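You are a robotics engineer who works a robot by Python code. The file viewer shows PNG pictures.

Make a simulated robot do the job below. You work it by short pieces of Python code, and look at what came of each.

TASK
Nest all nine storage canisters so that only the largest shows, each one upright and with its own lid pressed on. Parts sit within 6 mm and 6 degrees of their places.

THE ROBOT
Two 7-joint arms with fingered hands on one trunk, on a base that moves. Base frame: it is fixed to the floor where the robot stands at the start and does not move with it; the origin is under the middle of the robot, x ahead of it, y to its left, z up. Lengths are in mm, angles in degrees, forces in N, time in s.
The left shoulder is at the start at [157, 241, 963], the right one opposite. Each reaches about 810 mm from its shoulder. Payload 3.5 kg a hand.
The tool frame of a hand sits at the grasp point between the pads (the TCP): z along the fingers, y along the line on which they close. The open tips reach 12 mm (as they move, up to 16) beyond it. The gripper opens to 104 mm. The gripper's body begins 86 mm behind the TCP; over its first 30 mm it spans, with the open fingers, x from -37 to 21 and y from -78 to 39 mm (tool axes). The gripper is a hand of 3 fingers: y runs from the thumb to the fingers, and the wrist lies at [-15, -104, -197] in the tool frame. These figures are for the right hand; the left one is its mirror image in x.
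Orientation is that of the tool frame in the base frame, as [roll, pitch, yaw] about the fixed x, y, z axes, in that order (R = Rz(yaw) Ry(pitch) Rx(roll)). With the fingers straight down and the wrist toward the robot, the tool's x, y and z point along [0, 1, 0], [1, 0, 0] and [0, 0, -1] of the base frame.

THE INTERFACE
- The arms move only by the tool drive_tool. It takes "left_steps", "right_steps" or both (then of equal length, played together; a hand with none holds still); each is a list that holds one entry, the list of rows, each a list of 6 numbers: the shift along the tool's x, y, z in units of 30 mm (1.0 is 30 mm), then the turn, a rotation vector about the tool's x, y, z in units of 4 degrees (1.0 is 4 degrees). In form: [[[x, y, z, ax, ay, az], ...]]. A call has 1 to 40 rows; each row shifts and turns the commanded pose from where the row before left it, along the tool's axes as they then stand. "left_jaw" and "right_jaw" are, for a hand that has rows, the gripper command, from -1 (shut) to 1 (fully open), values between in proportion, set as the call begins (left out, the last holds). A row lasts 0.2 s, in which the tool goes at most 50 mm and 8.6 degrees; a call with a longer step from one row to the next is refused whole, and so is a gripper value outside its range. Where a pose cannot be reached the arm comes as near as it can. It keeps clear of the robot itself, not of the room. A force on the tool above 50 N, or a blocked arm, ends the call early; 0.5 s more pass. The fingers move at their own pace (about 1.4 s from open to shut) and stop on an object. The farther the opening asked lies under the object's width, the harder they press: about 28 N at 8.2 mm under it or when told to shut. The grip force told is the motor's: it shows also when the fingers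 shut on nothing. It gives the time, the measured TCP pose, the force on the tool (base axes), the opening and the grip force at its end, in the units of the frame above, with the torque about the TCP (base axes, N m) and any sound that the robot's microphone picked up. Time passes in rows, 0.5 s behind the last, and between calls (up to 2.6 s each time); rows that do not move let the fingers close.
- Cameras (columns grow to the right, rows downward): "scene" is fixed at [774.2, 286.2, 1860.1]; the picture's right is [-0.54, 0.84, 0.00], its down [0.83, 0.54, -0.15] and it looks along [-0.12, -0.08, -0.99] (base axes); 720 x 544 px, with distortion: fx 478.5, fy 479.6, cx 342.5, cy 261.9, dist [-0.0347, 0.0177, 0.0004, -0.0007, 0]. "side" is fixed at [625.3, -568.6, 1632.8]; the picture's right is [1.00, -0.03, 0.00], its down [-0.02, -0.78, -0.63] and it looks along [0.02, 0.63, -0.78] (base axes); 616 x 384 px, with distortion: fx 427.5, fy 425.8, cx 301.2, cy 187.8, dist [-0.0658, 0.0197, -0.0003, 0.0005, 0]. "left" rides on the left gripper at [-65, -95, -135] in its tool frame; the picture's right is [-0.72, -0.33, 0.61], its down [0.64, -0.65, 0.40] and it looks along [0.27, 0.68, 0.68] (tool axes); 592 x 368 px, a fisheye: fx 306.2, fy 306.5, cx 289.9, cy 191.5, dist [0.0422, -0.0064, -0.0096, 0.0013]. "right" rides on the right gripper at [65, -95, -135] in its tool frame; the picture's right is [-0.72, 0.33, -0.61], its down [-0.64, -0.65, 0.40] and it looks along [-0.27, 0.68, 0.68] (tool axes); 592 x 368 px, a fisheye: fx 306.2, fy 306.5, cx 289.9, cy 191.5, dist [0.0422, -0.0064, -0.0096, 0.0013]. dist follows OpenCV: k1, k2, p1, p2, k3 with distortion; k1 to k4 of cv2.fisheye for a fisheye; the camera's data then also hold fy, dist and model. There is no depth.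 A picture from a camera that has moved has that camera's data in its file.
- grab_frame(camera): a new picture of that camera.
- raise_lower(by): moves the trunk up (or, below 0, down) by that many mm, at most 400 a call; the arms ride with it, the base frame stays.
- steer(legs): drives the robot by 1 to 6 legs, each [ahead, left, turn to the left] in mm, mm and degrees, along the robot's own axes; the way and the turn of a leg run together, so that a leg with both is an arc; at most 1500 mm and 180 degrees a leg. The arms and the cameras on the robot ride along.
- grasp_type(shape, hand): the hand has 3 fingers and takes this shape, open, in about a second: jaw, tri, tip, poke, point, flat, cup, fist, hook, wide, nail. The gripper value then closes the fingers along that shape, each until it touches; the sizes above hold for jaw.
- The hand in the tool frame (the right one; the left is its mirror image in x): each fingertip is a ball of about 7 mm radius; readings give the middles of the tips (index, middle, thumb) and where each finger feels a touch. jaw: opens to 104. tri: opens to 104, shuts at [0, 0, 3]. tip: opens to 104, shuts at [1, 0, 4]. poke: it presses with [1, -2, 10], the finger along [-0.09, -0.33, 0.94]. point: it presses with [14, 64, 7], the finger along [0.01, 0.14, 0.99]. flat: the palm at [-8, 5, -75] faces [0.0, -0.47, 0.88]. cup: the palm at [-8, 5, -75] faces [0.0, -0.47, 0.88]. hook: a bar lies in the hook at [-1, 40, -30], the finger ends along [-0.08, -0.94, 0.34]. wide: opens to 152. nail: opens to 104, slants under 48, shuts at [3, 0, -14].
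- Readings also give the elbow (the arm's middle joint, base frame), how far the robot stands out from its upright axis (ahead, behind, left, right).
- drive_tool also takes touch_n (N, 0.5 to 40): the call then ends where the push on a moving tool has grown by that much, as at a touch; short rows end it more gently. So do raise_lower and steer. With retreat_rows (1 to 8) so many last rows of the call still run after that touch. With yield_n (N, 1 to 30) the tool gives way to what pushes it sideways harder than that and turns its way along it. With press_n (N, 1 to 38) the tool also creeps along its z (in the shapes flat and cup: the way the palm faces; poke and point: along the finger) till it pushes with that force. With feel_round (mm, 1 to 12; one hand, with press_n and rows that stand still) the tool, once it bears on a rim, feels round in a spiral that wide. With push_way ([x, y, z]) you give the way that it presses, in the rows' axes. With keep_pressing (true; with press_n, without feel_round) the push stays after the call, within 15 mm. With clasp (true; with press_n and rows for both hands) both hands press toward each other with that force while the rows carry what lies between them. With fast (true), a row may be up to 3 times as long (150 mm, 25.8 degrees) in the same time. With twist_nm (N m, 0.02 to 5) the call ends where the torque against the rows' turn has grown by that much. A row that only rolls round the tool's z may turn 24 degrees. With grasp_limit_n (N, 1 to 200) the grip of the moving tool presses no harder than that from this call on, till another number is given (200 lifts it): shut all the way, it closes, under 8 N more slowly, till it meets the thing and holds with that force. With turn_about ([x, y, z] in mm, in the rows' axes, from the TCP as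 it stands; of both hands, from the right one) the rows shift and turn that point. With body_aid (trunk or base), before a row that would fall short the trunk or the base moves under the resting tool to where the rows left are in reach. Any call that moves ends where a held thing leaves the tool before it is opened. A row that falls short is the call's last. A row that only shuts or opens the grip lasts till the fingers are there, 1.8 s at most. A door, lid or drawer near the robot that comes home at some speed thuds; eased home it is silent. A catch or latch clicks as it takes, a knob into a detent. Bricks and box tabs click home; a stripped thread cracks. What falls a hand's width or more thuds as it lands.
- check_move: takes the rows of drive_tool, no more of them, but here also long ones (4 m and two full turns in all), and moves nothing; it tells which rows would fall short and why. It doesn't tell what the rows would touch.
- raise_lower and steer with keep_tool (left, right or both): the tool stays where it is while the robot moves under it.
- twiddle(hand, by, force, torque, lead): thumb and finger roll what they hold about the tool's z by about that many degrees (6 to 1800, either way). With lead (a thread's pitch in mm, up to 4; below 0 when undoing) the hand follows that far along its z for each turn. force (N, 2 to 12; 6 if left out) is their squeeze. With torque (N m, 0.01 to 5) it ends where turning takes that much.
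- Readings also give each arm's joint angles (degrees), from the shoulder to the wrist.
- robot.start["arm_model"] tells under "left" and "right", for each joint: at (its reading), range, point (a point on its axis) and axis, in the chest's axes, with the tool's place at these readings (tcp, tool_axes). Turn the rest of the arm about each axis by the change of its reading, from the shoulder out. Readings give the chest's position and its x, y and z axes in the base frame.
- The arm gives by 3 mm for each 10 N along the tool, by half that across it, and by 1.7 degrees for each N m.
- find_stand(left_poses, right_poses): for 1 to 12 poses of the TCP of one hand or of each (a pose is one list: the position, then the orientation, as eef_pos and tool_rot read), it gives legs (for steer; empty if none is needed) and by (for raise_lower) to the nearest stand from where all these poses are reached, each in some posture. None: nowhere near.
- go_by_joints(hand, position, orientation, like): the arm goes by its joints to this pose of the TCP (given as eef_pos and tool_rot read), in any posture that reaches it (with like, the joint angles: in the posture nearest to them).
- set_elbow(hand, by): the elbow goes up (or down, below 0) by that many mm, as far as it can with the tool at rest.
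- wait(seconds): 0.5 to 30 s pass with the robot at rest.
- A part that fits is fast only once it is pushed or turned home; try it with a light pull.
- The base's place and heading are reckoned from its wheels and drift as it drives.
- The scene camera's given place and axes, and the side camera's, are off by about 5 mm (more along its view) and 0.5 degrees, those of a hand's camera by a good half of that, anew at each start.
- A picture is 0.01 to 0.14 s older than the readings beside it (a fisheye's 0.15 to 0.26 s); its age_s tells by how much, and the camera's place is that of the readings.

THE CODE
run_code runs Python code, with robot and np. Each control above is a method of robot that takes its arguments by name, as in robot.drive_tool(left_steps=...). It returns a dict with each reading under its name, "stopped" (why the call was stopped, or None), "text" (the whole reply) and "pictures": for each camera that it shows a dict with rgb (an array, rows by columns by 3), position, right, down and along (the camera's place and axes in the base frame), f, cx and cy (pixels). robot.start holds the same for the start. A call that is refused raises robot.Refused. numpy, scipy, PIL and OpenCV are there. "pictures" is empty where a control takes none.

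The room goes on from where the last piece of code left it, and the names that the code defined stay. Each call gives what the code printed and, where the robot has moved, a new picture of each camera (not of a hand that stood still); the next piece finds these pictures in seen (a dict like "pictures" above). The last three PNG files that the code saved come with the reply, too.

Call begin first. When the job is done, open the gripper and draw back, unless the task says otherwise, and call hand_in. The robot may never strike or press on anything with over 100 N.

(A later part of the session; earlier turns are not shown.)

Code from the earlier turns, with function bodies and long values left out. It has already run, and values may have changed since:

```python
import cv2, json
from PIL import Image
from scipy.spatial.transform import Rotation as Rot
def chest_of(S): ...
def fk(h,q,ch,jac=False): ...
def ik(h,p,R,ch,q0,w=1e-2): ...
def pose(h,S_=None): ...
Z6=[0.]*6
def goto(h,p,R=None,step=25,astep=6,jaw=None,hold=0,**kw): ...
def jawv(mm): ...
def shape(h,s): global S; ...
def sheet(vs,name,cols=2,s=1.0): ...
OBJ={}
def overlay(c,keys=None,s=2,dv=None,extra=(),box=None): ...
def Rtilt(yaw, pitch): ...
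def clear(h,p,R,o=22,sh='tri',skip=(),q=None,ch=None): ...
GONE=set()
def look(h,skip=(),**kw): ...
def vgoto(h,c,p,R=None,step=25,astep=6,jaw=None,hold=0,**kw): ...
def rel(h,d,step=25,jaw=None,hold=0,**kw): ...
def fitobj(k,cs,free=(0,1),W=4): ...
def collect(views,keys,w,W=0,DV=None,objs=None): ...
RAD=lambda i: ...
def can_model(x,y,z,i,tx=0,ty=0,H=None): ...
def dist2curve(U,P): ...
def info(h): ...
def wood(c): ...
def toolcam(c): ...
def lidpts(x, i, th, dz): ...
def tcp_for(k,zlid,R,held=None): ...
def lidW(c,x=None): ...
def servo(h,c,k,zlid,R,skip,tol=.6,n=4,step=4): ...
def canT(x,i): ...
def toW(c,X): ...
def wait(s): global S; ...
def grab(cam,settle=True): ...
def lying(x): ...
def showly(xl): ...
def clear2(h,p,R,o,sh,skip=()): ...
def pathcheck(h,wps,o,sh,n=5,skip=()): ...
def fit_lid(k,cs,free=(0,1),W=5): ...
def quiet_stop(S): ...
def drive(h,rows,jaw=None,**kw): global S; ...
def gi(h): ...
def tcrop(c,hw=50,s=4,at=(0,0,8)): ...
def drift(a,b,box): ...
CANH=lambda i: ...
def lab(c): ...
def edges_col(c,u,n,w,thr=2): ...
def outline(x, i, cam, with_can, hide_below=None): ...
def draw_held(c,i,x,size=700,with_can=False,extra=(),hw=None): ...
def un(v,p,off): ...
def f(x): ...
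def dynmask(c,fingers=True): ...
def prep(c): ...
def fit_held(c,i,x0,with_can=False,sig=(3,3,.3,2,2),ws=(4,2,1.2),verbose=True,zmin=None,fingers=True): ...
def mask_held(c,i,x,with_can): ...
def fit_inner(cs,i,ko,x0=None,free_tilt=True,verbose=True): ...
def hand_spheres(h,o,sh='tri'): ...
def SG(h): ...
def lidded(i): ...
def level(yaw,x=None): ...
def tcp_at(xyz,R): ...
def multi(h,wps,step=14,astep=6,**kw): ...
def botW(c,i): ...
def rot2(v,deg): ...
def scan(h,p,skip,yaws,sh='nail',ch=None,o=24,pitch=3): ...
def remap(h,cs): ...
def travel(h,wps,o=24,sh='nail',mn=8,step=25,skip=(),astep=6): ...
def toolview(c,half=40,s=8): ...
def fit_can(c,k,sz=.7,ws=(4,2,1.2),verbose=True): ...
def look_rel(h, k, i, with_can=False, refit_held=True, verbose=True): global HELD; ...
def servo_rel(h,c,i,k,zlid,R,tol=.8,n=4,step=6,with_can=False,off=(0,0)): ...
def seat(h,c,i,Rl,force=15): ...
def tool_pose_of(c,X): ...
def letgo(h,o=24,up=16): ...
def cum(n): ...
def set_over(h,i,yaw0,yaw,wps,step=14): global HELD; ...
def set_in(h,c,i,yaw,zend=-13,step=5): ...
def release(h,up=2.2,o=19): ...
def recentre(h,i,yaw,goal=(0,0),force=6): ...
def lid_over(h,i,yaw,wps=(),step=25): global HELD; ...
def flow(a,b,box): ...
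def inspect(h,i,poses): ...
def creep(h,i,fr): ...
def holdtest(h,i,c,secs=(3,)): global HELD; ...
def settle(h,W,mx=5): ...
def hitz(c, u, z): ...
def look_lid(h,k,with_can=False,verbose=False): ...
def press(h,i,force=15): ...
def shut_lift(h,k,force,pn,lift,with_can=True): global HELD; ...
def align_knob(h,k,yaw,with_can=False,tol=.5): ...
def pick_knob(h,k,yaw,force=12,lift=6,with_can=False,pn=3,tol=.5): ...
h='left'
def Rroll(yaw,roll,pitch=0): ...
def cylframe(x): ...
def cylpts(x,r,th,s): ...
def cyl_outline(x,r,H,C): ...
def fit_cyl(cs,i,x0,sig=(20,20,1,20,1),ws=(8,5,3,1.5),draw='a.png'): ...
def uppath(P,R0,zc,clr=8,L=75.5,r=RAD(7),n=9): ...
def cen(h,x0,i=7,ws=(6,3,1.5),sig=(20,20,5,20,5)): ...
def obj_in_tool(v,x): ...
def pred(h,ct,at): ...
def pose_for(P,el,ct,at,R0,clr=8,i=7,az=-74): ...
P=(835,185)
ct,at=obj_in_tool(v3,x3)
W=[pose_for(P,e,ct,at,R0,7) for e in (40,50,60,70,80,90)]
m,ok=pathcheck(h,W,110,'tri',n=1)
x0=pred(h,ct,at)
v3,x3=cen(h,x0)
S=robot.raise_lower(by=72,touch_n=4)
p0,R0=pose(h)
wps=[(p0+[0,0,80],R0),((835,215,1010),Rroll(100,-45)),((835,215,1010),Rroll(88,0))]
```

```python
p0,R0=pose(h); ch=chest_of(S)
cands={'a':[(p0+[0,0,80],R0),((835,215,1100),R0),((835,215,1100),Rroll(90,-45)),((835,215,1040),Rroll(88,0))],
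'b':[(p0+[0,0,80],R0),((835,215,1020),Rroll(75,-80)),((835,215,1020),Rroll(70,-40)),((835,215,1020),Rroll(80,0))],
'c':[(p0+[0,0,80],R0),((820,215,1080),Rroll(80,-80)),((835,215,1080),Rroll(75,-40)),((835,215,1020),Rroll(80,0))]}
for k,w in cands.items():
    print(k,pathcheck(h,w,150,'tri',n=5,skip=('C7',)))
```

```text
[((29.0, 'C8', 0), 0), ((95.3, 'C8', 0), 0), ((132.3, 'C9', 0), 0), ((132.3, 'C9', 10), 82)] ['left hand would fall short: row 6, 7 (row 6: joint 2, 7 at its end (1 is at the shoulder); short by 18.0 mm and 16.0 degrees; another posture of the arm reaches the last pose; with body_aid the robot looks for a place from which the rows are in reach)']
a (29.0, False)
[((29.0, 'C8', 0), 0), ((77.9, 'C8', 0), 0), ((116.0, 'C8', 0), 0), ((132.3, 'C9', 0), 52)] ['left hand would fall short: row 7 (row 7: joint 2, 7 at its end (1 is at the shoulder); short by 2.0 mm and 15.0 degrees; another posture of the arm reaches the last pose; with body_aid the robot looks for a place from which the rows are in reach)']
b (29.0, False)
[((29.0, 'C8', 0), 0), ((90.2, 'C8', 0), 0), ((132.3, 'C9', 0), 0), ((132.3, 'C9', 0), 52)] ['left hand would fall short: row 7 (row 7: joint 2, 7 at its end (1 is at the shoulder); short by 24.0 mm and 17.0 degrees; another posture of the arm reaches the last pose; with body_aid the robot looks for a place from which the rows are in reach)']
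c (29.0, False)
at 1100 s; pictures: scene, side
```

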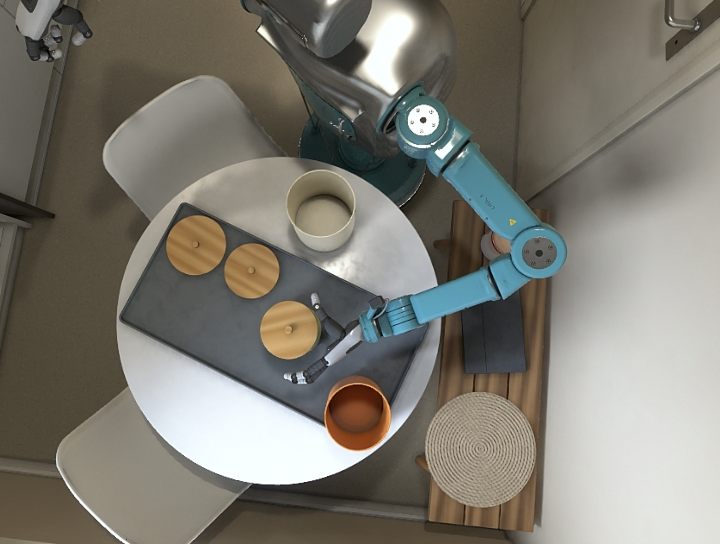

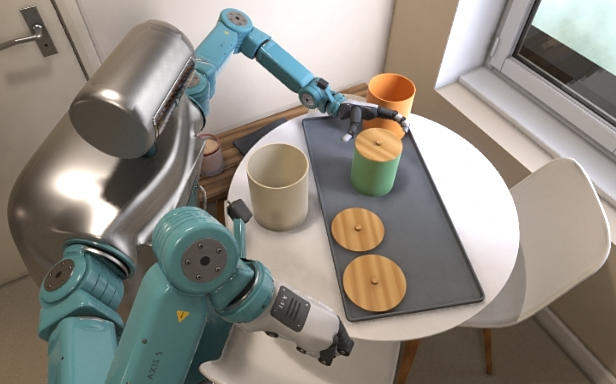

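```python
goto(h,p0+[0,0,80],R0,step=15); goto(h,(835,215,1100),R0,step=25); print(S['stopped'],S['left_joint angles'],S['chest position'])
ch=chest_of(S); qa=np.array(S['left_joint angles']); Rt=Rroll(80,0); pt=np.array([835,215,1080.])
qb,e=ik(h,pt,Rt,ch,np.array([105,60,-55,95,65,-105,35.])); print(qb.round(0),e)
for t in np.linspace(0,1,7):
    a,B,J=fk(h,qa+(qb-qa)*t,ch); print(a.round(0),B[:,2].round(2),'elbow',J[3].round(0),clear(h,a,B,150,'tri',tuple(GONE),qa+(qb-qa)*t,ch))
```

```text
None [38.9, 117.3, -22.8, 116.4, 42.2, 12.4, 154.0] [320.3, -31.0, 1029.9]
[ 116.   55.  -48.   96.   74. -109.   33.] 0.000272443369969309
[ 835.  215. 1100.] [ 0.26 -0.95 -0.14] elbow [ 422.  473. 1153.] (131.9, 'C9')
[ 883.  284. 1112.] [ 0.55 -0.81 -0.19] elbow [ 426.  491. 1100.] (131.9, 'C9')
[ 914.  325. 1098.] [ 0.68 -0.66 -0.31] elbow [ 451.  495. 1055.] (131.9, 'C9')
[ 929.  325. 1072.] [ 0.64 -0.56 -0.52] elbow [ 491.  486. 1025.] (131.9, 'C9')
[ 923.  291. 1053.] [ 0.46 -0.48 -0.75] elbow [ 538.  463. 1016.] (131.9, 'C9')
[ 890.  246. 1055.] [ 0.2  -0.31 -0.93] elbow [ 583.  432. 1032.] (128.5, 'C9')
[ 835.  215. 1080.] [ 0. -0. -1.] elbow [ 618.  393. 1068.] (125.8, 'C9')
at 1103 s; pictures: scene, left, side
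```

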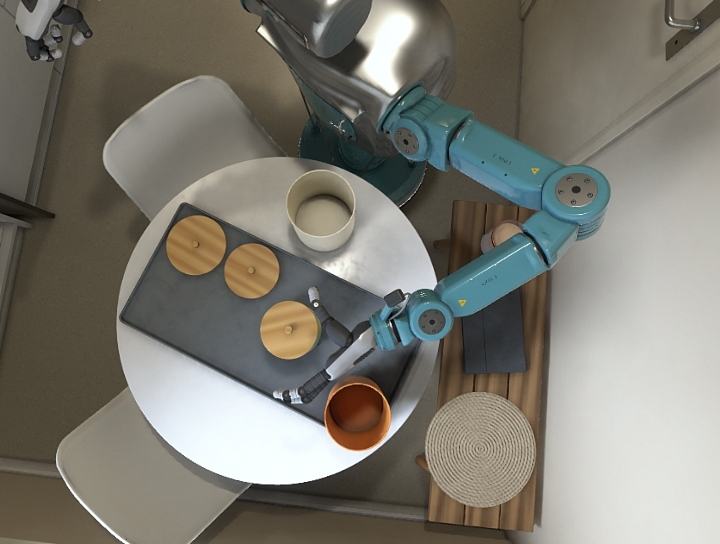

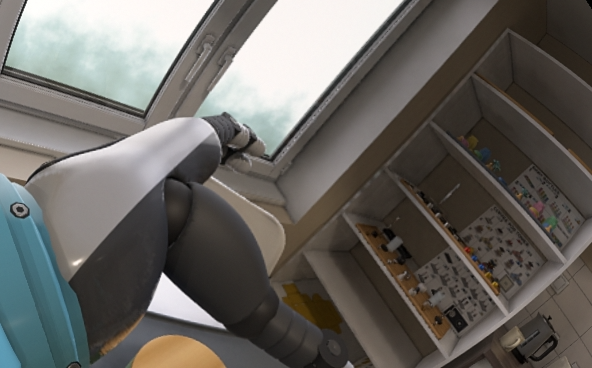

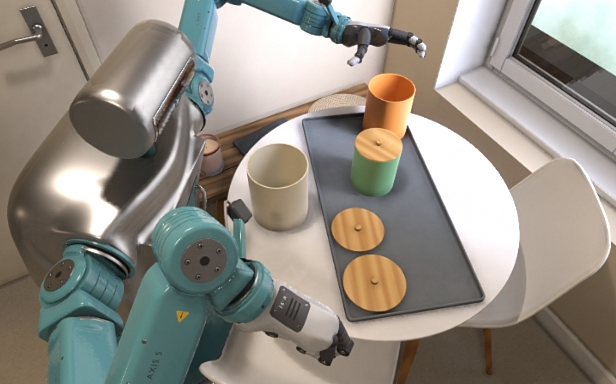

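```python
eul=Rot.from_matrix(Rt).as_euler('xyz',degrees=True)
S=robot.go_by_joints(hand=h,position=pt.tolist(),orientation=eul.tolist(),like=qb.tolist()); print(S['stopped'],S['left_eef_pos'],S['left_tool_rot'],S['left_joint angles'],S['chest position'])
shape(h,'nail'); drive(h,[Z6]*4,jaw=jawv(24))
OBJ['L7']=np.array([835,185,876.25,RAD(7)]); GONE.discard('L7'); GONE.add('C7')
goto(h,(835,200,950),Rtilt(75,3),step=20)
c=look(h,('L7',)); OBJ['L7']=fitobj('L7',[c],W=10); OBJ['L7']=fitobj('L7',[c],W=3)
Image.fromarray(overlay(c,[k for k in OBJ if k not in GONE],dv=c['dv'])).save('a.png')
```

```text
None [835.0, 215.1, 1079.3] [180.0, -0.2, 79.8] [118.4, 56.6, -53.5, 95.7, 76.1, -105.5, 33.7] [317.1, -29.0, 1033.1]
  loc ['L8', 'L9'] med 0.14 dv [-0.44  0.81 -0.68  0.04 -0.02 -0.01] tcp [833.6 199.7 951.1] [177.2   0.2  75. ] read [834.8 199.8 949.6]
  fit L7 [835.42 187.74 876.25  58.8 ] was [835.   185.   876.25] n 39 med 0.08
  fit L7 [835.42 187.74 876.25  58.8 ] was [835.42 187.74 876.25] n 39 med 0.08
at 1112 s; pictures: scene, left, side, a.png
```

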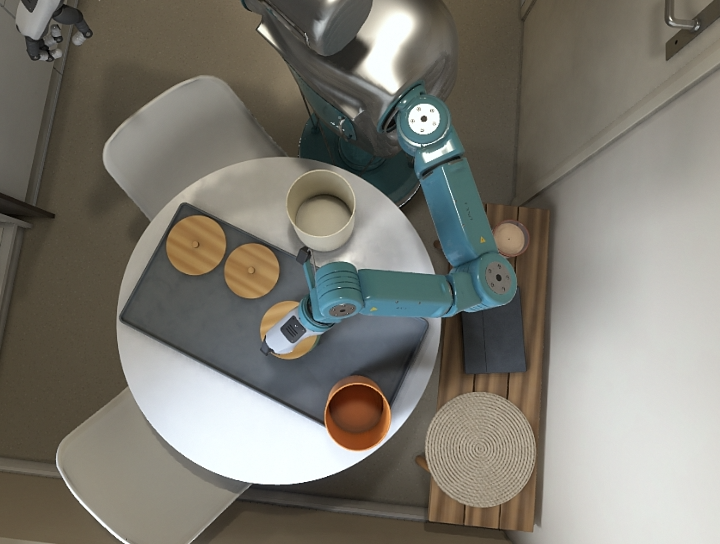

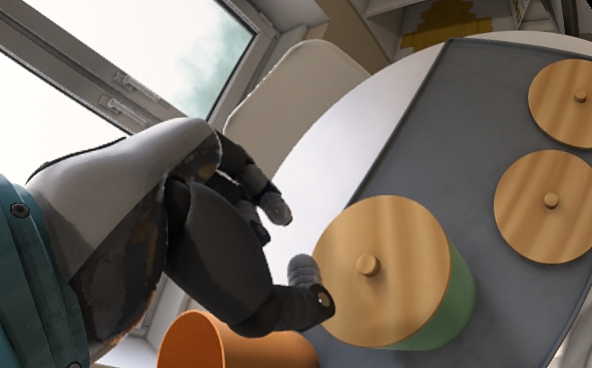

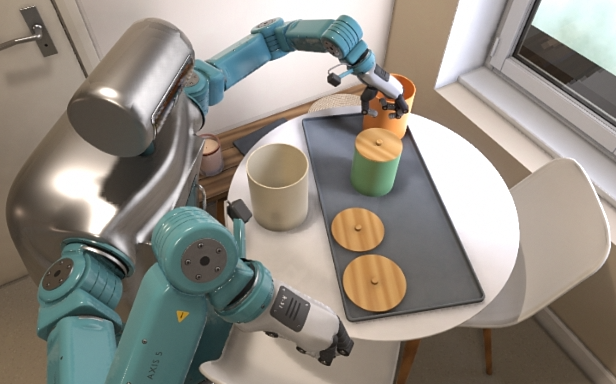

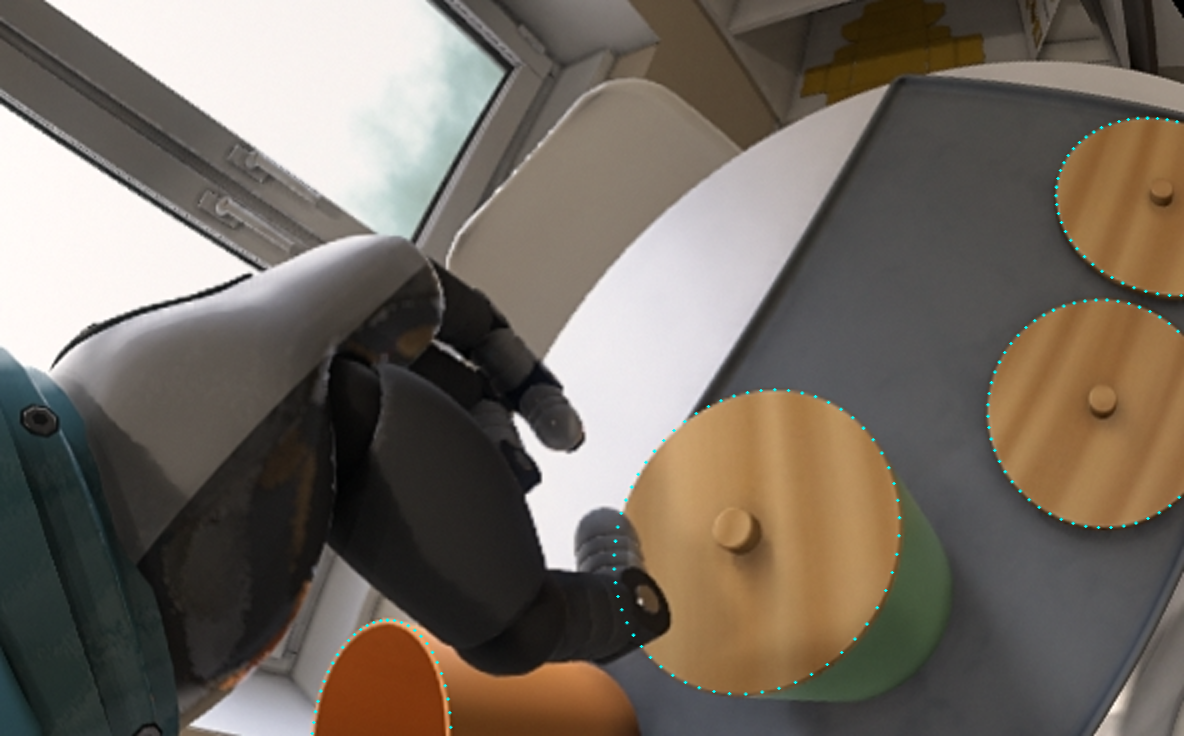

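```python
L=OBJ['L7']; R=Rtilt(75,3)
vgoto(h,c,L[:3]+[0,0,30],R,step=8,touch_n=2); assert not S['stopped']
c=align_knob(h,'L7',75,True,.6); a=c
c=shut_lift(h,'L7',15,3,8)
sheet([cv2.resize(v['rgb'][110:368,220:478],(700,700),interpolation=cv2.INTER_CUBIC) for v in (a,c)],'a.png')
```

```text
shift [ 1.48 -0.08  0.04]
  pre [ 0.07  0.07 -1.93] shift [0.95 0.24 0.06]
   !! stopped in row 5 (left hand): the force on the tool changed by as much as was asked []
  touch: lid in tool [-3.15 -1.15 -4.08  2.81  0.25] None
   t 1123.4 z 871.8 open 10.0 grip 15.1 tips [[-3.3, 10.3, -12.1], [10.0, -3.9, -57.7], [-3.0, -13.7, -15.1]] touch [[-1.6, 5.9, -9.7], None, [-1.8, -8.6, -10.1]] F [-0.92, 0.18, 3.22]
  shut: lid in tool [-3.25 -0.33 -4.03  2.88  0.2 ]
   t 1125.9 z 875.0 open 8.1 grip 14.3 tips [[-3.3, 10.3, -12.1], [10.0, -3.9, -57.7], [-3.5, -15.2, -15.1]] touch [[-2.5, 6.4, -10.0], None, [-2.2, -8.2, -11.3]] F [0.32, 0.02, -6.67]
  held [-3.17 -0.28 -3.56  3.33  1.47] bottom [  0.4  -8.4 135.3] n 247 of 249 med 0.13
at 1126 s; pictures: scene, left, side, a.png
```

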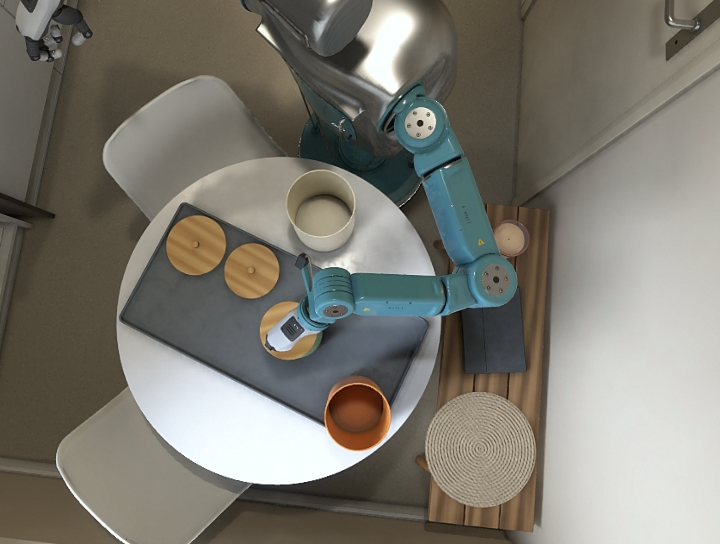

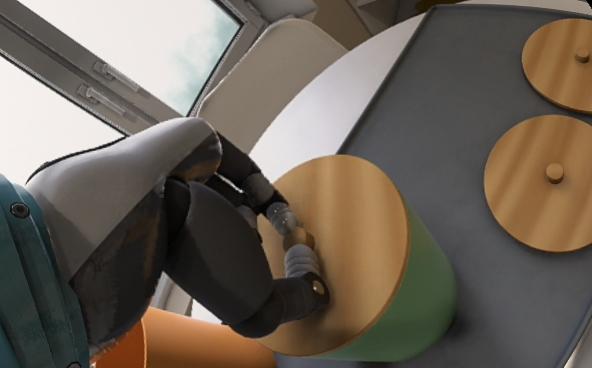

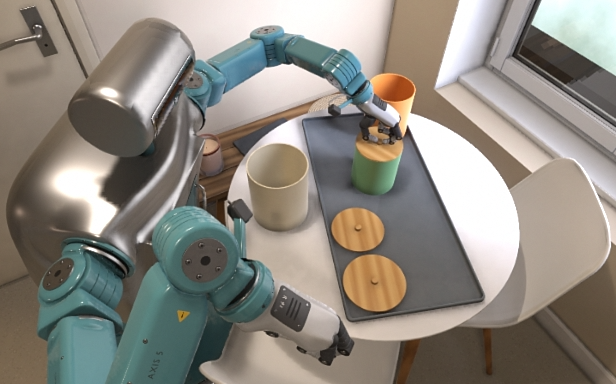

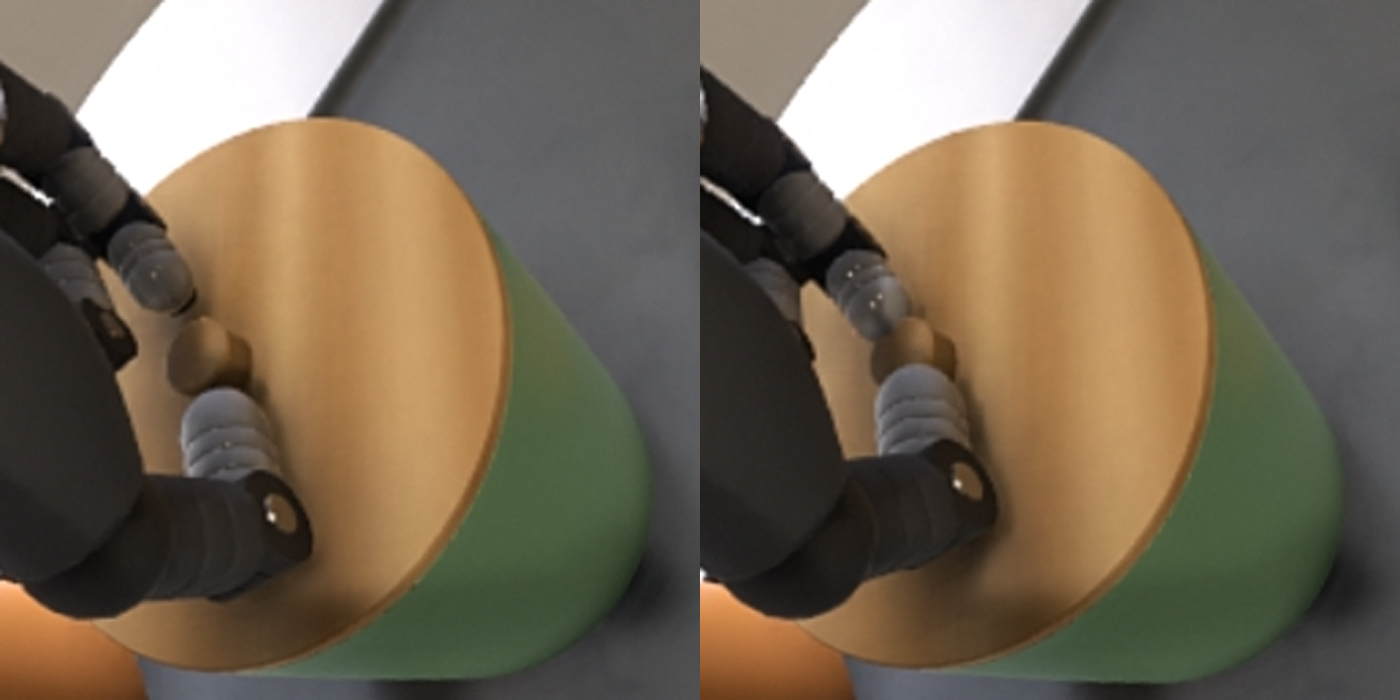

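```python
wait(1); print(S['left_ft_torque'])
rel(h,(0,0,-10),step=1,touch_n=3); settle(h,6.7)
drive(h,[Z6]*8,press_n=15); gi(h)
letgo(h); GONE.discard('L7')
rel(h,(0,0,60),step=12)
c=look(h,('L7',)); OBJ['L7']=fitobj('L7',[c],W=6); OBJ['L7']=fitobj('L7',[c],W=3); OBJ['C7'][:2]=OBJ['L7'][:2]
shape(h,'wide'); drive(h,[Z6]*3,jaw=1); gi(h)
def hand_spheres_wide(o):
    t=np.clip((o-118)/34,-.5,1); L=[]
    def link(p,q,r0,r1,n=4):
        for s in np.linspace(0,1,n): L.append(list(np.array(p)*(1-s)+np.array(q)*s)+[r0*(1-s)+r1*s])
    mix=lambda a,b:np.array(a)*(1-t)+np.array(b)*t
    for P in ([mix((6,65,-1),(6,82,-14)),mix((8,61,-15),(8,79,-29)),mix((11,53,-39),(11,65,-51)),(15,30,-78)],[mix((-11,65,0),(-11,83,-13)),mix((-10,70,-17),(-10,84,-32)),mix((-9,66,-45),(-9,75,-60)),(-8,36,-82)]):
        link(P[0],P[1],7,8.5); link(P[1],P[2],8.5,9); link(P[2],P[3],9,11)
    P=[mix((0,-66,-2),(0,-85,-15)),mix((0,-67,-24),(0,-68,-28)),(0,-46,-52),(0,-32,-85)]
    link(P[0],P[1],8,9); link(P[1],P[2],9,11); link(P[2],P[3],13,20)
    link((-8,15,-100),(-12,-60,-120),26,28); link((-15,-70,-145),(-15,-104,-197),48,58); link((65,-95,-135),(65,-110,-155),22,22,2); link((65,-105,-150),(10,-80,-150),10,10)
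    return np.array(L,float)
_hs=hand_spheres
def hand_spheres(h,o,sh='tri'):
    if sh!='wide': return _hs(h,o,sh)
    L=hand_spheres_wide(o)
    if h=='left': L[:,0]*=-1
    return L
L=OBJ['L7']; o=OBJ['C8']
print(scan(h,np.array([L[0],L[1],866]),('C7',),range(40,110,10),sh='wide',o=150,pitch=0))
print(scan(h,np.array([o[0],o[1],900]),('C8',),range(40,110,10),sh='wide',o=150,pitch=0))
print(scan(h,np.array([o[0],o[1],1040]),('C8',),range(40,110,10),sh='wide',o=150,pitch=0))
```

```text
[0.01, -0.01, 0.01]
   !! stopped in row 9 (left hand): the force on the tool changed by as much as was asked []
  down 1.5 F [1.0, -1.8, 2.7] z 872.3
   t 1131.4 z 872.3 open 10.5 grip 14.9 tips [[-2.8, 12.8, -12.8], [8.7, -1.2, -58.1], [-2.5, -13.3, -15.3]] touch [[-1.8, 7.2, -8.4], None, [-1.5, -9.1, -9.7]] F [-0.79, 0.85, 12.73]
  unloaded to [-1.3, 1.4, 7.7]
  loc ['C8', 'L8', 'L9'] med 0.15 dv [-0.01  1.69 -0.46  0.12 -0.07 -0.03] tcp [836.1 191.3 944.9] [177.2   0.3  75. ] read [836.8 190.4 945.4]
  fit L7 [836.23 187.72 876.25  58.8 ] was [835.42 187.74 876.25] n 39 med 0.17
  fit L7 [836.23 187.72 876.25  58.8 ] was [836.23 187.72 876.25] n 39 med 0.17
   t 1139.4 z 945.3 open 151.4 grip 0.0 tips [[-5.9, 83.8, -13.4], [10.8, 83.0, -13.8], [0.7, -84.3, -14.9]] touch None F [0.15, -0.2, 0.23]
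40:114C8 50:116C9 60:109C9 70:105C9 80:105C9 90:109C9 100:105C9
40:128C9 50:132C9 60:135C9 70:137C9 80:137C9 90:137C9 100:137C9
40:134C9 50:133C9 60:134C9 70:135C9 80:136C9 90:136C9 100:136C9
at 1139 s; pictures: scene, left, side
```

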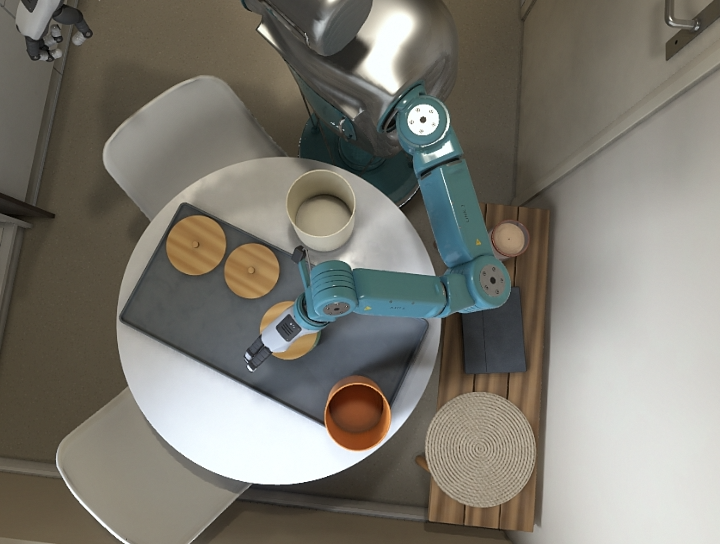

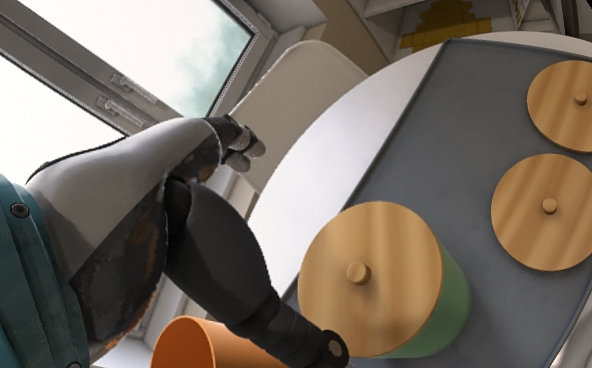

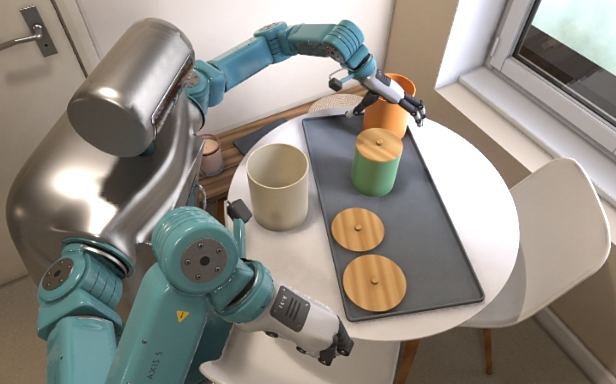

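```python
def jawW(mm): return float(np.clip(mm/152*2-1,-1,1))
def align_top(h,k,yaw,lt=(1.5,0,-12),pitch=0,o=136):
    R=Rtilt(yaw,pitch); ob=OBJ[k]; lt=np.array([lt[0]*(1 if h=='left' else -1),lt[1],lt[2]]); pg=ob[:3]-R@lt
    c=look_lid(h,k,True); vgoto(h,c,pg+[0,0,28],R,step=8,touch_n=2,jaw=jawW(o)); assert not S['stopped']
    c=look_lid(h,k,True); vgoto(h,c,pg,R,step=3,touch_n=2); assert not S['stopped']
    for it in range(4):
        c=look_lid(h,k,True); x0=tool_pose_of(c,ob[:3]); print('  lid in tool',x0.round(2))
        if np.abs(x0[:3]-lt).max()<1.1: break
        vgoto(h,c,pg,R,step=2,touch_n=2)
    return c
c=align_top(h,'L7',75)
drive(h,[Z6]*6,jaw=-1,grasp_limit_n=24); gi(h); drive(h,[Z6]*3); gi(h); print(S['left_ft_torque'])
c=look_lid(h,'L7',True); x0=tool_pose_of(c,OBJ['L7'][:3]); print(x0.round(2))
Image.fromarray(draw_held(c,7,x0,800,True)).save('a.png')
```

```text
lid in tool [  1.51   0.18 -12.11   0.06  -0.4 ]
   t 1148.0 z 864.9 open 112.6 grip 24.3 tips [[-5.9, 60.8, 0.7], [10.6, 59.7, 3.7], [-0.2, -66.5, -2.2]] touch [[-7.4, 56.5, -12.2], [10.2, 55.5, 4.7], [-0.4, -61.2, -9.8]] F [0.73, 0.03, 1.47]
   t 1148.6 z 865.0 open 112.4 grip 23.8 tips [[-5.9, 60.8, 0.7], [10.6, 59.7, 3.7], [-0.2, -66.5, -2.2]] touch [[-7.7, 55.5, -12.3], [9.9, 54.9, 3.9], [0.1, -61.1, -9.2]] F [-0.66, 0.91, 5.03]
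[0.03, 0.11, -0.07]
[  1.15  -1.6  -10.28  -0.07  -0.25]
at 1149 s; pictures: scene, left, side, a.png
```

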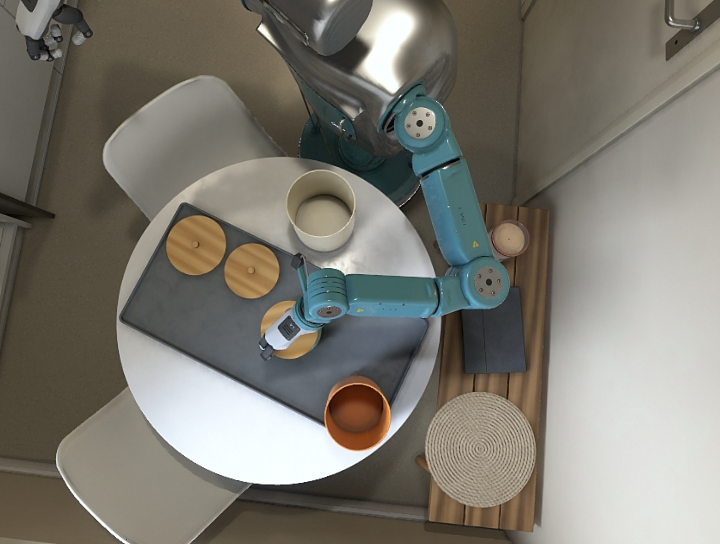

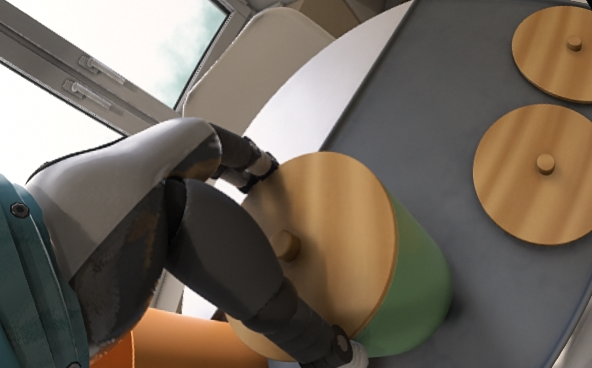

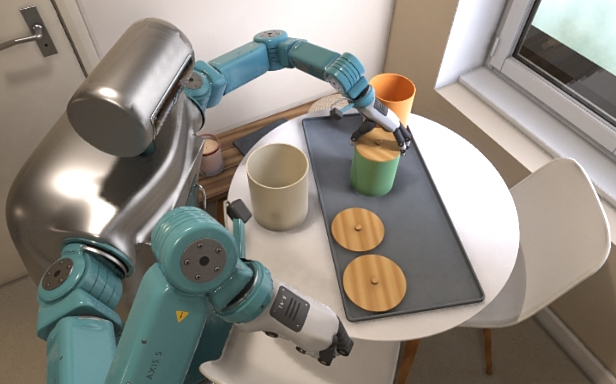

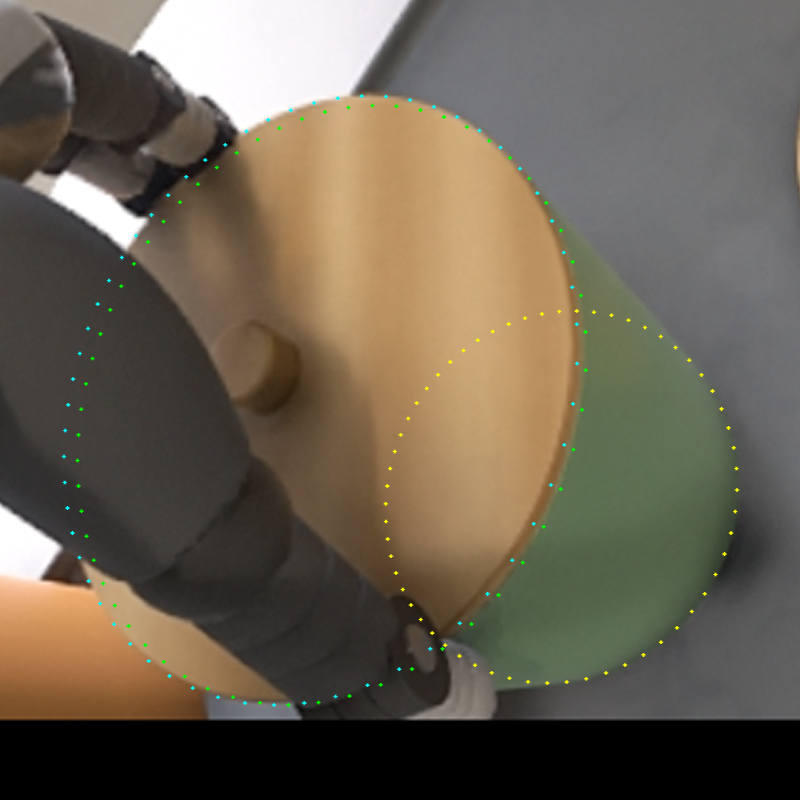

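```python
GONE.add('L7')
rel(h,(0,0,10),step=1.5); c=look(h,verbose=False); gi(h); HELD=fit_held(c,7,x0,True); a=c
def shake(h,i,d=20):
    global HELD
    p0,R0=pose(h); W=[(p0+np.array(v),R0) for v in [(0,d,0),(0,d,0),(0,0,0),(0,0,0),(d,0,0),(d,0,0),(0,0,0),(0,0,0),(0,0,d*.7),(0,0,d*.7),(0,0,0),(0,0,0)]]
    multi(h,W,step=d+.1); gi(h); assert not S['stopped']
    wait(1); c=look(h,verbose=False); HELD=fit_held(c,i,HELD,True); return c
c=shake(h,7,20)
wait(4); c=look(h,verbose=False); gi(h); HELD=fit_held(c,7,HELD,True)
sheet([draw_held(v,7,HELD,600,True) for v in (a,c)],'a.png',2)
```

```text
t 1151.5 z 871.0 open 111.4 grip 24.0 tips [[-5.9, 60.8, 0.7], [10.6, 59.7, 3.7], [0.1, -66.8, -2.3]] touch [[-6.7, 54.5, -10.6], [9.8, 55.1, 3.9], [-0.9, -62.6, -8.2]] F [0.16, 0.01, -6.58]
  held [  0.91  -1.68 -10.07   0.01   1.25] bottom [  3.9  -1.7 129. ] n 171 of 171 med 0.11
   t 1154.3 z 875.2 open 110.5 grip 23.8 tips [[-6.3, 59.2, 2.4], [11.1, 57.7, 5.1], [-1.1, -66.9, -2.5]] touch [[-7.3, 54.3, -9.5], [9.9, 53.4, 5.0], [-0.9, -62.3, -7.8]] F [-1.1, -0.7, -7.0]
  held [ 0.54 -2.66 -9.85  0.43  1.89] bottom [  5.1  -3.7 129.2] n 168 of 168 med 0.13
   t 1160.3 z 875.2 open 110.4 grip 23.9 tips [[-6.3, 59.2, 2.4], [10.2, 57.8, 4.9], [0.4, -68.8, -1.5]] touch [[-6.9, 54.4, -8.8], [9.6, 53.7, 4.8], [-0.1, -61.5, -7.9]] F [0.37, 0.18, -6.79]
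  held [ 0.75 -2.71 -9.61  0.48  1.88] bottom [  5.3  -3.9 129.4] n 169 of 169 med 0.14
at 1160 s; pictures: scene, left, side, a.png
```

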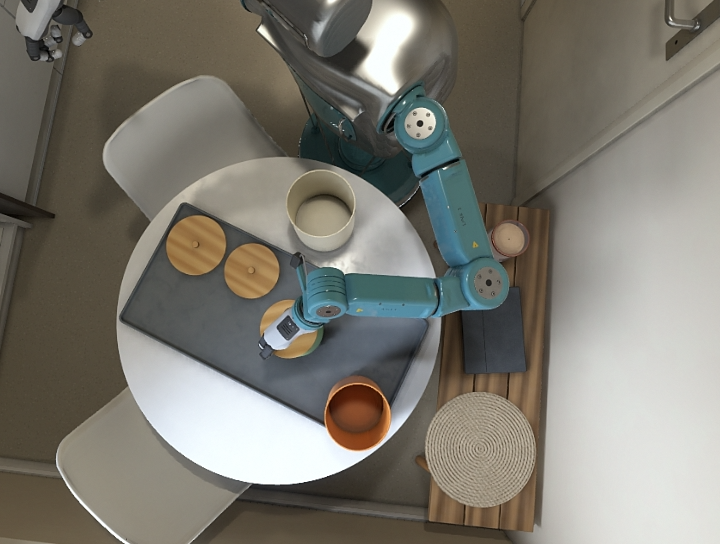

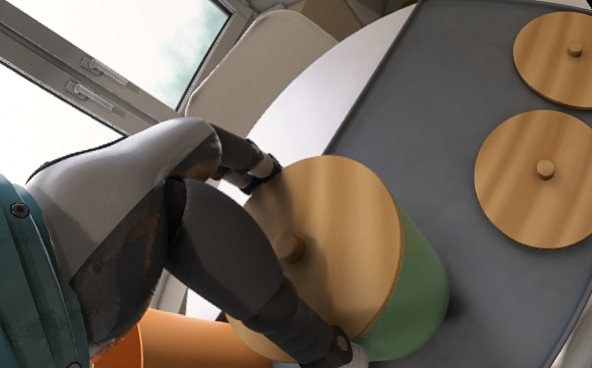

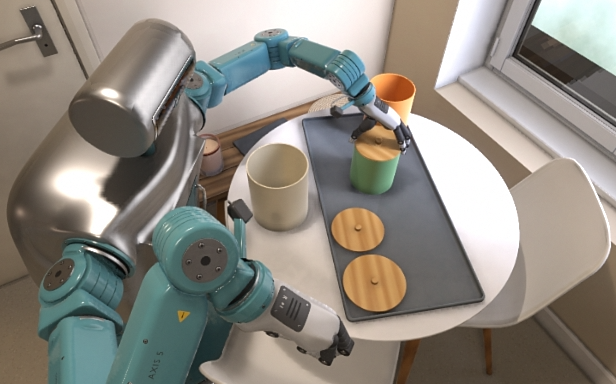

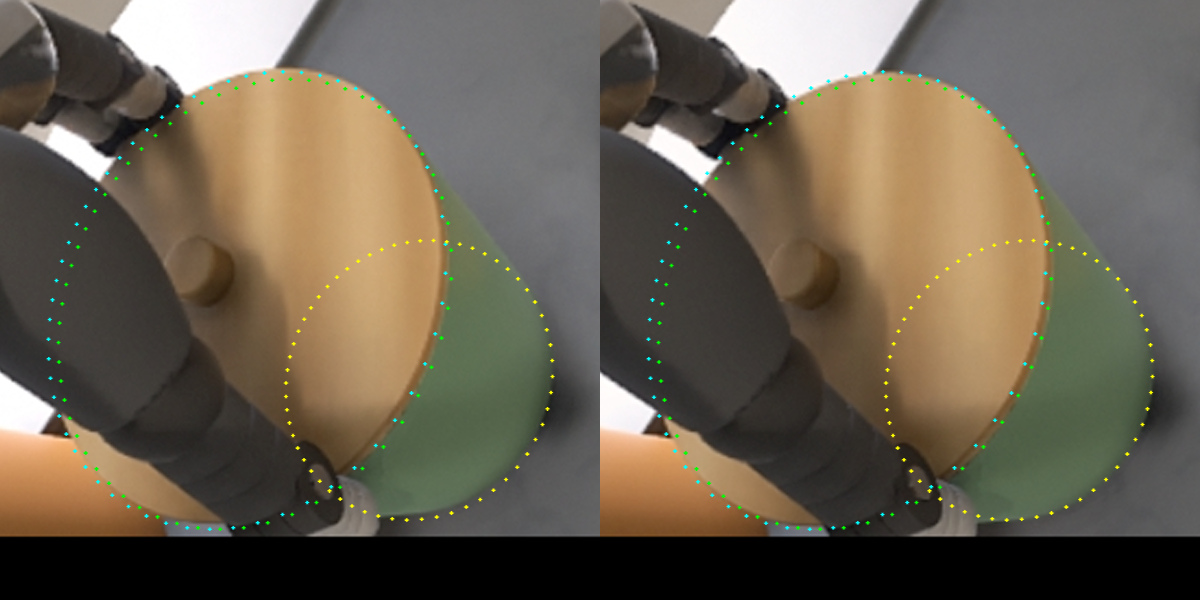

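```python
rel(h,(0,0,-4),step=1.5); gi(h)
for f in (14,10,8,6.5,5.5,4.5,3.5):
    drive(h,[Z6]*6,jaw=-1,grasp_limit_n=f); gi(h); c=look(h,verbose=False); HELD=fit_held(c,7,HELD,True,sig=(3,3,3,2,2))
    if S['left_mean force'][2]>-5 or S['stopped']: break
```

```text
t 1161.1 z 871.4 open 110.4 grip 23.5 tips [[-6.3, 59.2, 2.4], [11.2, 58.9, 5.2], [0.4, -68.8, -1.5]] touch [[-7.1, 54.4, -8.4], [10.5, 54.1, 4.7], [-0.2, -62.0, -7.8]] F [0.8, 0.7, -5.9]
   t 1162.4 z 871.0 open 112.7 grip 13.8 tips [[-6.3, 59.2, 2.4], [11.2, 58.9, 5.2], [-1.7, -68.3, -2.5]] touch [[-6.4, 53.9, -8.3], [9.8, 53.8, 5.2], [-0.6, -62.5, -8.6]] F [-0.07, -0.24, -6.56]
  held [ 0.62 -2.47 -8.61  1.16  1.83] bottom [  5.1  -5.3 130.4] n 165 of 165 med 0.13
   t 1164.2 z 871.0 open 112.9 grip 10.1 tips [[-6.3, 59.2, 2.4], [11.2, 58.9, 5.2], [-0.3, -68.6, -2.9]] touch [[-7.2, 53.8, -7.2], [10.2, 52.6, 4.4], [-1.0, -62.4, -7.8]] F [0.06, -0.03, -6.65]
  held [ 0.67 -2.69 -8.42  1.5   2.17] bottom [  5.9  -6.3 130.5] n 162 of 162 med 0.14
   t 1166.0 z 871.0 open 114.5 grip 8.5 tips [[-6.3, 59.2, 2.4], [11.2, 58.9, 5.2], [0.0, -69.4, -4.3]] touch [[-6.3, 52.6, -8.2], [10.1, 53.1, 4.8], [-0.4, -63.8, -9.1]] F [-0.14, -0.05, -6.41]
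  held [ 0.83 -3.01 -8.41  1.98  1.94] bottom [  5.5  -7.8 130.5] n 152 of 152 med 0.1
   t 1167.8 z 871.2 open 114.5 grip 6.3 tips [[-6.3, 59.2, 2.4], [11.2, 58.3, 3.9], [0.0, -69.4, -4.3]] touch [[-7.8, 54.0, -7.3], [9.8, 52.5, 5.1], [-0.9, -63.5, -8.3]] F [-0.01, -0.18, -6.38]
  held [ 0.77 -2.8  -8.22  1.94  2.11] bottom [  5.9  -7.5 130.7] n 152 of 152 med 0.13
   t 1169.6 z 871.4 open 114.4 grip 5.7 tips [[-6.5, 61.4, 1.6], [11.3, 57.5, 5.8], [0.0, -69.4, -4.3]] touch [[-6.7, 53.7, -7.3], [9.6, 53.3, 5.0], [-1.2, -63.3, -7.7]] F [0.29, 0.01, -5.67]
  held [ 0.82 -2.77 -7.48  2.3   0.98] bottom [  3.2  -8.4 131.5] n 154 of 154 med 0.12
   t 1171.4 z 872.7 open 113.4 grip 4.0 tips [[-6.0, 59.7, 2.3], [11.2, 58.7, 4.1], [0.6, -69.7, -3.9]] touch [[-7.3, 52.7, -4.8], [9.3, 52.0, 3.9], [-0.3, -64.3, -3.7]] F [-0.24, 0.33, -4.07]
  held [ 1.05 -4.02 -4.41  0.31 -0.64] bottom [ -0.5  -4.8 134.7] n 183 of 183 med 0.11
at 1172 s; pictures: scene, side
```

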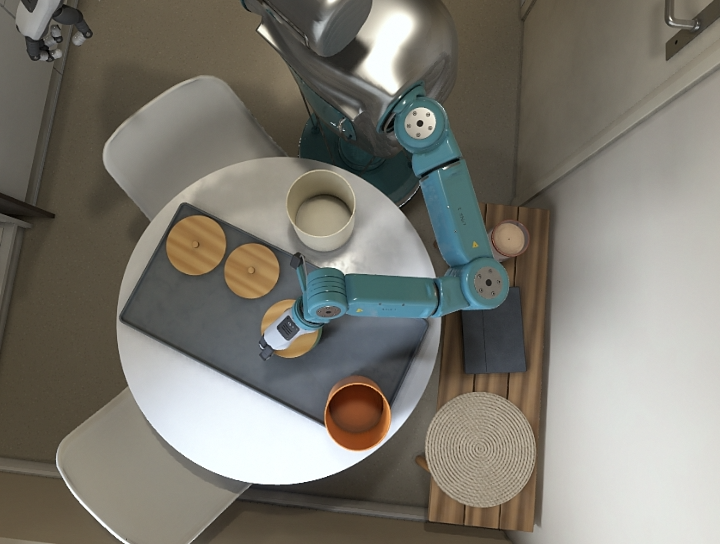

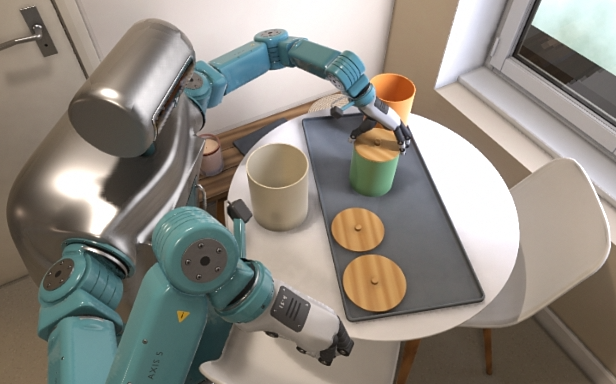

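```python
rel(h,(0,0,-2),step=1); drive(h,[Z6]*4,jaw=jawW(136),grasp_limit_n=24); gi(h); rel(h,(0,0,28),step=7)
GONE.discard('L7'); c=look(h,('L7',)); OBJ['L7']=fitobj('L7',[c],W=8); OBJ['L7']=fitobj('L7',[c],W=3); OBJ['C7'][:2]=OBJ['L7'][:2]
c=align_top(h,'L7',75,lt=(1.5,-1,-12.5),pitch=2)
drive(h,[Z6]*6,jaw=-1,grasp_limit_n=24); gi(h); drive(h,[Z6]*3); gi(h)
c=look_lid(h,'L7',True); x0=tool_pose_of(c,OBJ['L7'][:3]); print(x0.round(2))
GONE.add('L7')
rel(h,(0,0,11),step=1.5); c=look(h,verbose=False); gi(h); HELD=fit_held(c,7,x0,True); a=c
c=shake(h,7,14)
sheet([draw_held(v,7,HELD,600,True) for v in (a,c)],'a.png',2)
```

```text
t 1175.0 z 873.1 open 138.6 grip 0.0 tips [[-6.2, 73.4, -7.5], [11.5, 74.2, -7.4], [0.4, -76.4, -7.9]] touch None F [-0.18, 0.2, -0.17]
  loc ['L8', 'L9'] med 0.15 dv [-0.56  1.08 -1.28  0.01 -0.06 -0.  ] tcp [835.2 185.6 896.2] [-180.    -0.3   75.1] read [836.9 186.3 896. ]
  fit L7 [831.84 187.76 876.25  58.8 ] was [836.23 187.72 876.25] n 27 med 0.21
  fit L7 [831.84 187.76 876.25  58.8 ] was [831.84 187.76 876.25] n 27 med 0.21
  lid in tool [  2.6   -2.1  -13.17   2.18   0.34]
  lid in tool [  1.25  -1.66 -11.99   1.7   -0.06]
   t 1184.7 z 866.6 open 110.0 grip 24.0 tips [[-6.4, 61.7, 0.9], [10.9, 58.5, 3.6], [-0.9, -68.6, -1.9]] touch [[-7.5, 54.7, -8.8], [10.1, 54.4, 4.1], [-1.6, -62.1, -11.2]] F [0.6, 0.61, 1.83]
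   t 1185.6 z 866.6 open 109.6 grip 24.6 tips [[-6.4, 61.7, 0.9], [10.9, 58.5, 3.6], [0.1, -67.6, -2.1]] touch [[-6.8, 54.7, -8.7], [9.8, 53.8, 4.6], [-0.7, -62.3, -11.2]] F [0.7, 0.85, 4.58]
[ 0.39 -2.31 -9.46  1.63  0.04]
   t 1188.5 z 873.2 open 109.5 grip 24.1 tips [[-7.2, 59.7, 2.0], [11.3, 56.6, 4.9], [0.1, -67.6, -2.1]] touch [[-7.0, 54.0, -7.2], [9.8, 53.3, 4.8], [-1.1, -62.9, -10.2]] F [0.23, 0.2, -6.82]
  held [-0.01 -2.89 -9.29  2.22  4.65] bottom [ 11.3  -8.3 129.3] n 147 of 147 med 0.15
   t 1191.1 z 875.5 open 109.5 grip 23.8 tips [[-6.0, 60.3, 2.4], [11.3, 56.6, 4.9], [-0.9, -68.9, -2.8]] touch [[-6.4, 53.8, -5.4], [10.2, 52.5, 5.0], [-1.0, -62.9, -9.9]] F [-0.4, -0.1, -6.7]
  held [-0.15 -3.5  -9.07  2.58  5.48] bottom [ 13.1  -9.7 129.3] n 145 of 145 med 0.18
at 1193 s; pictures: scene, left, side, a.png
```

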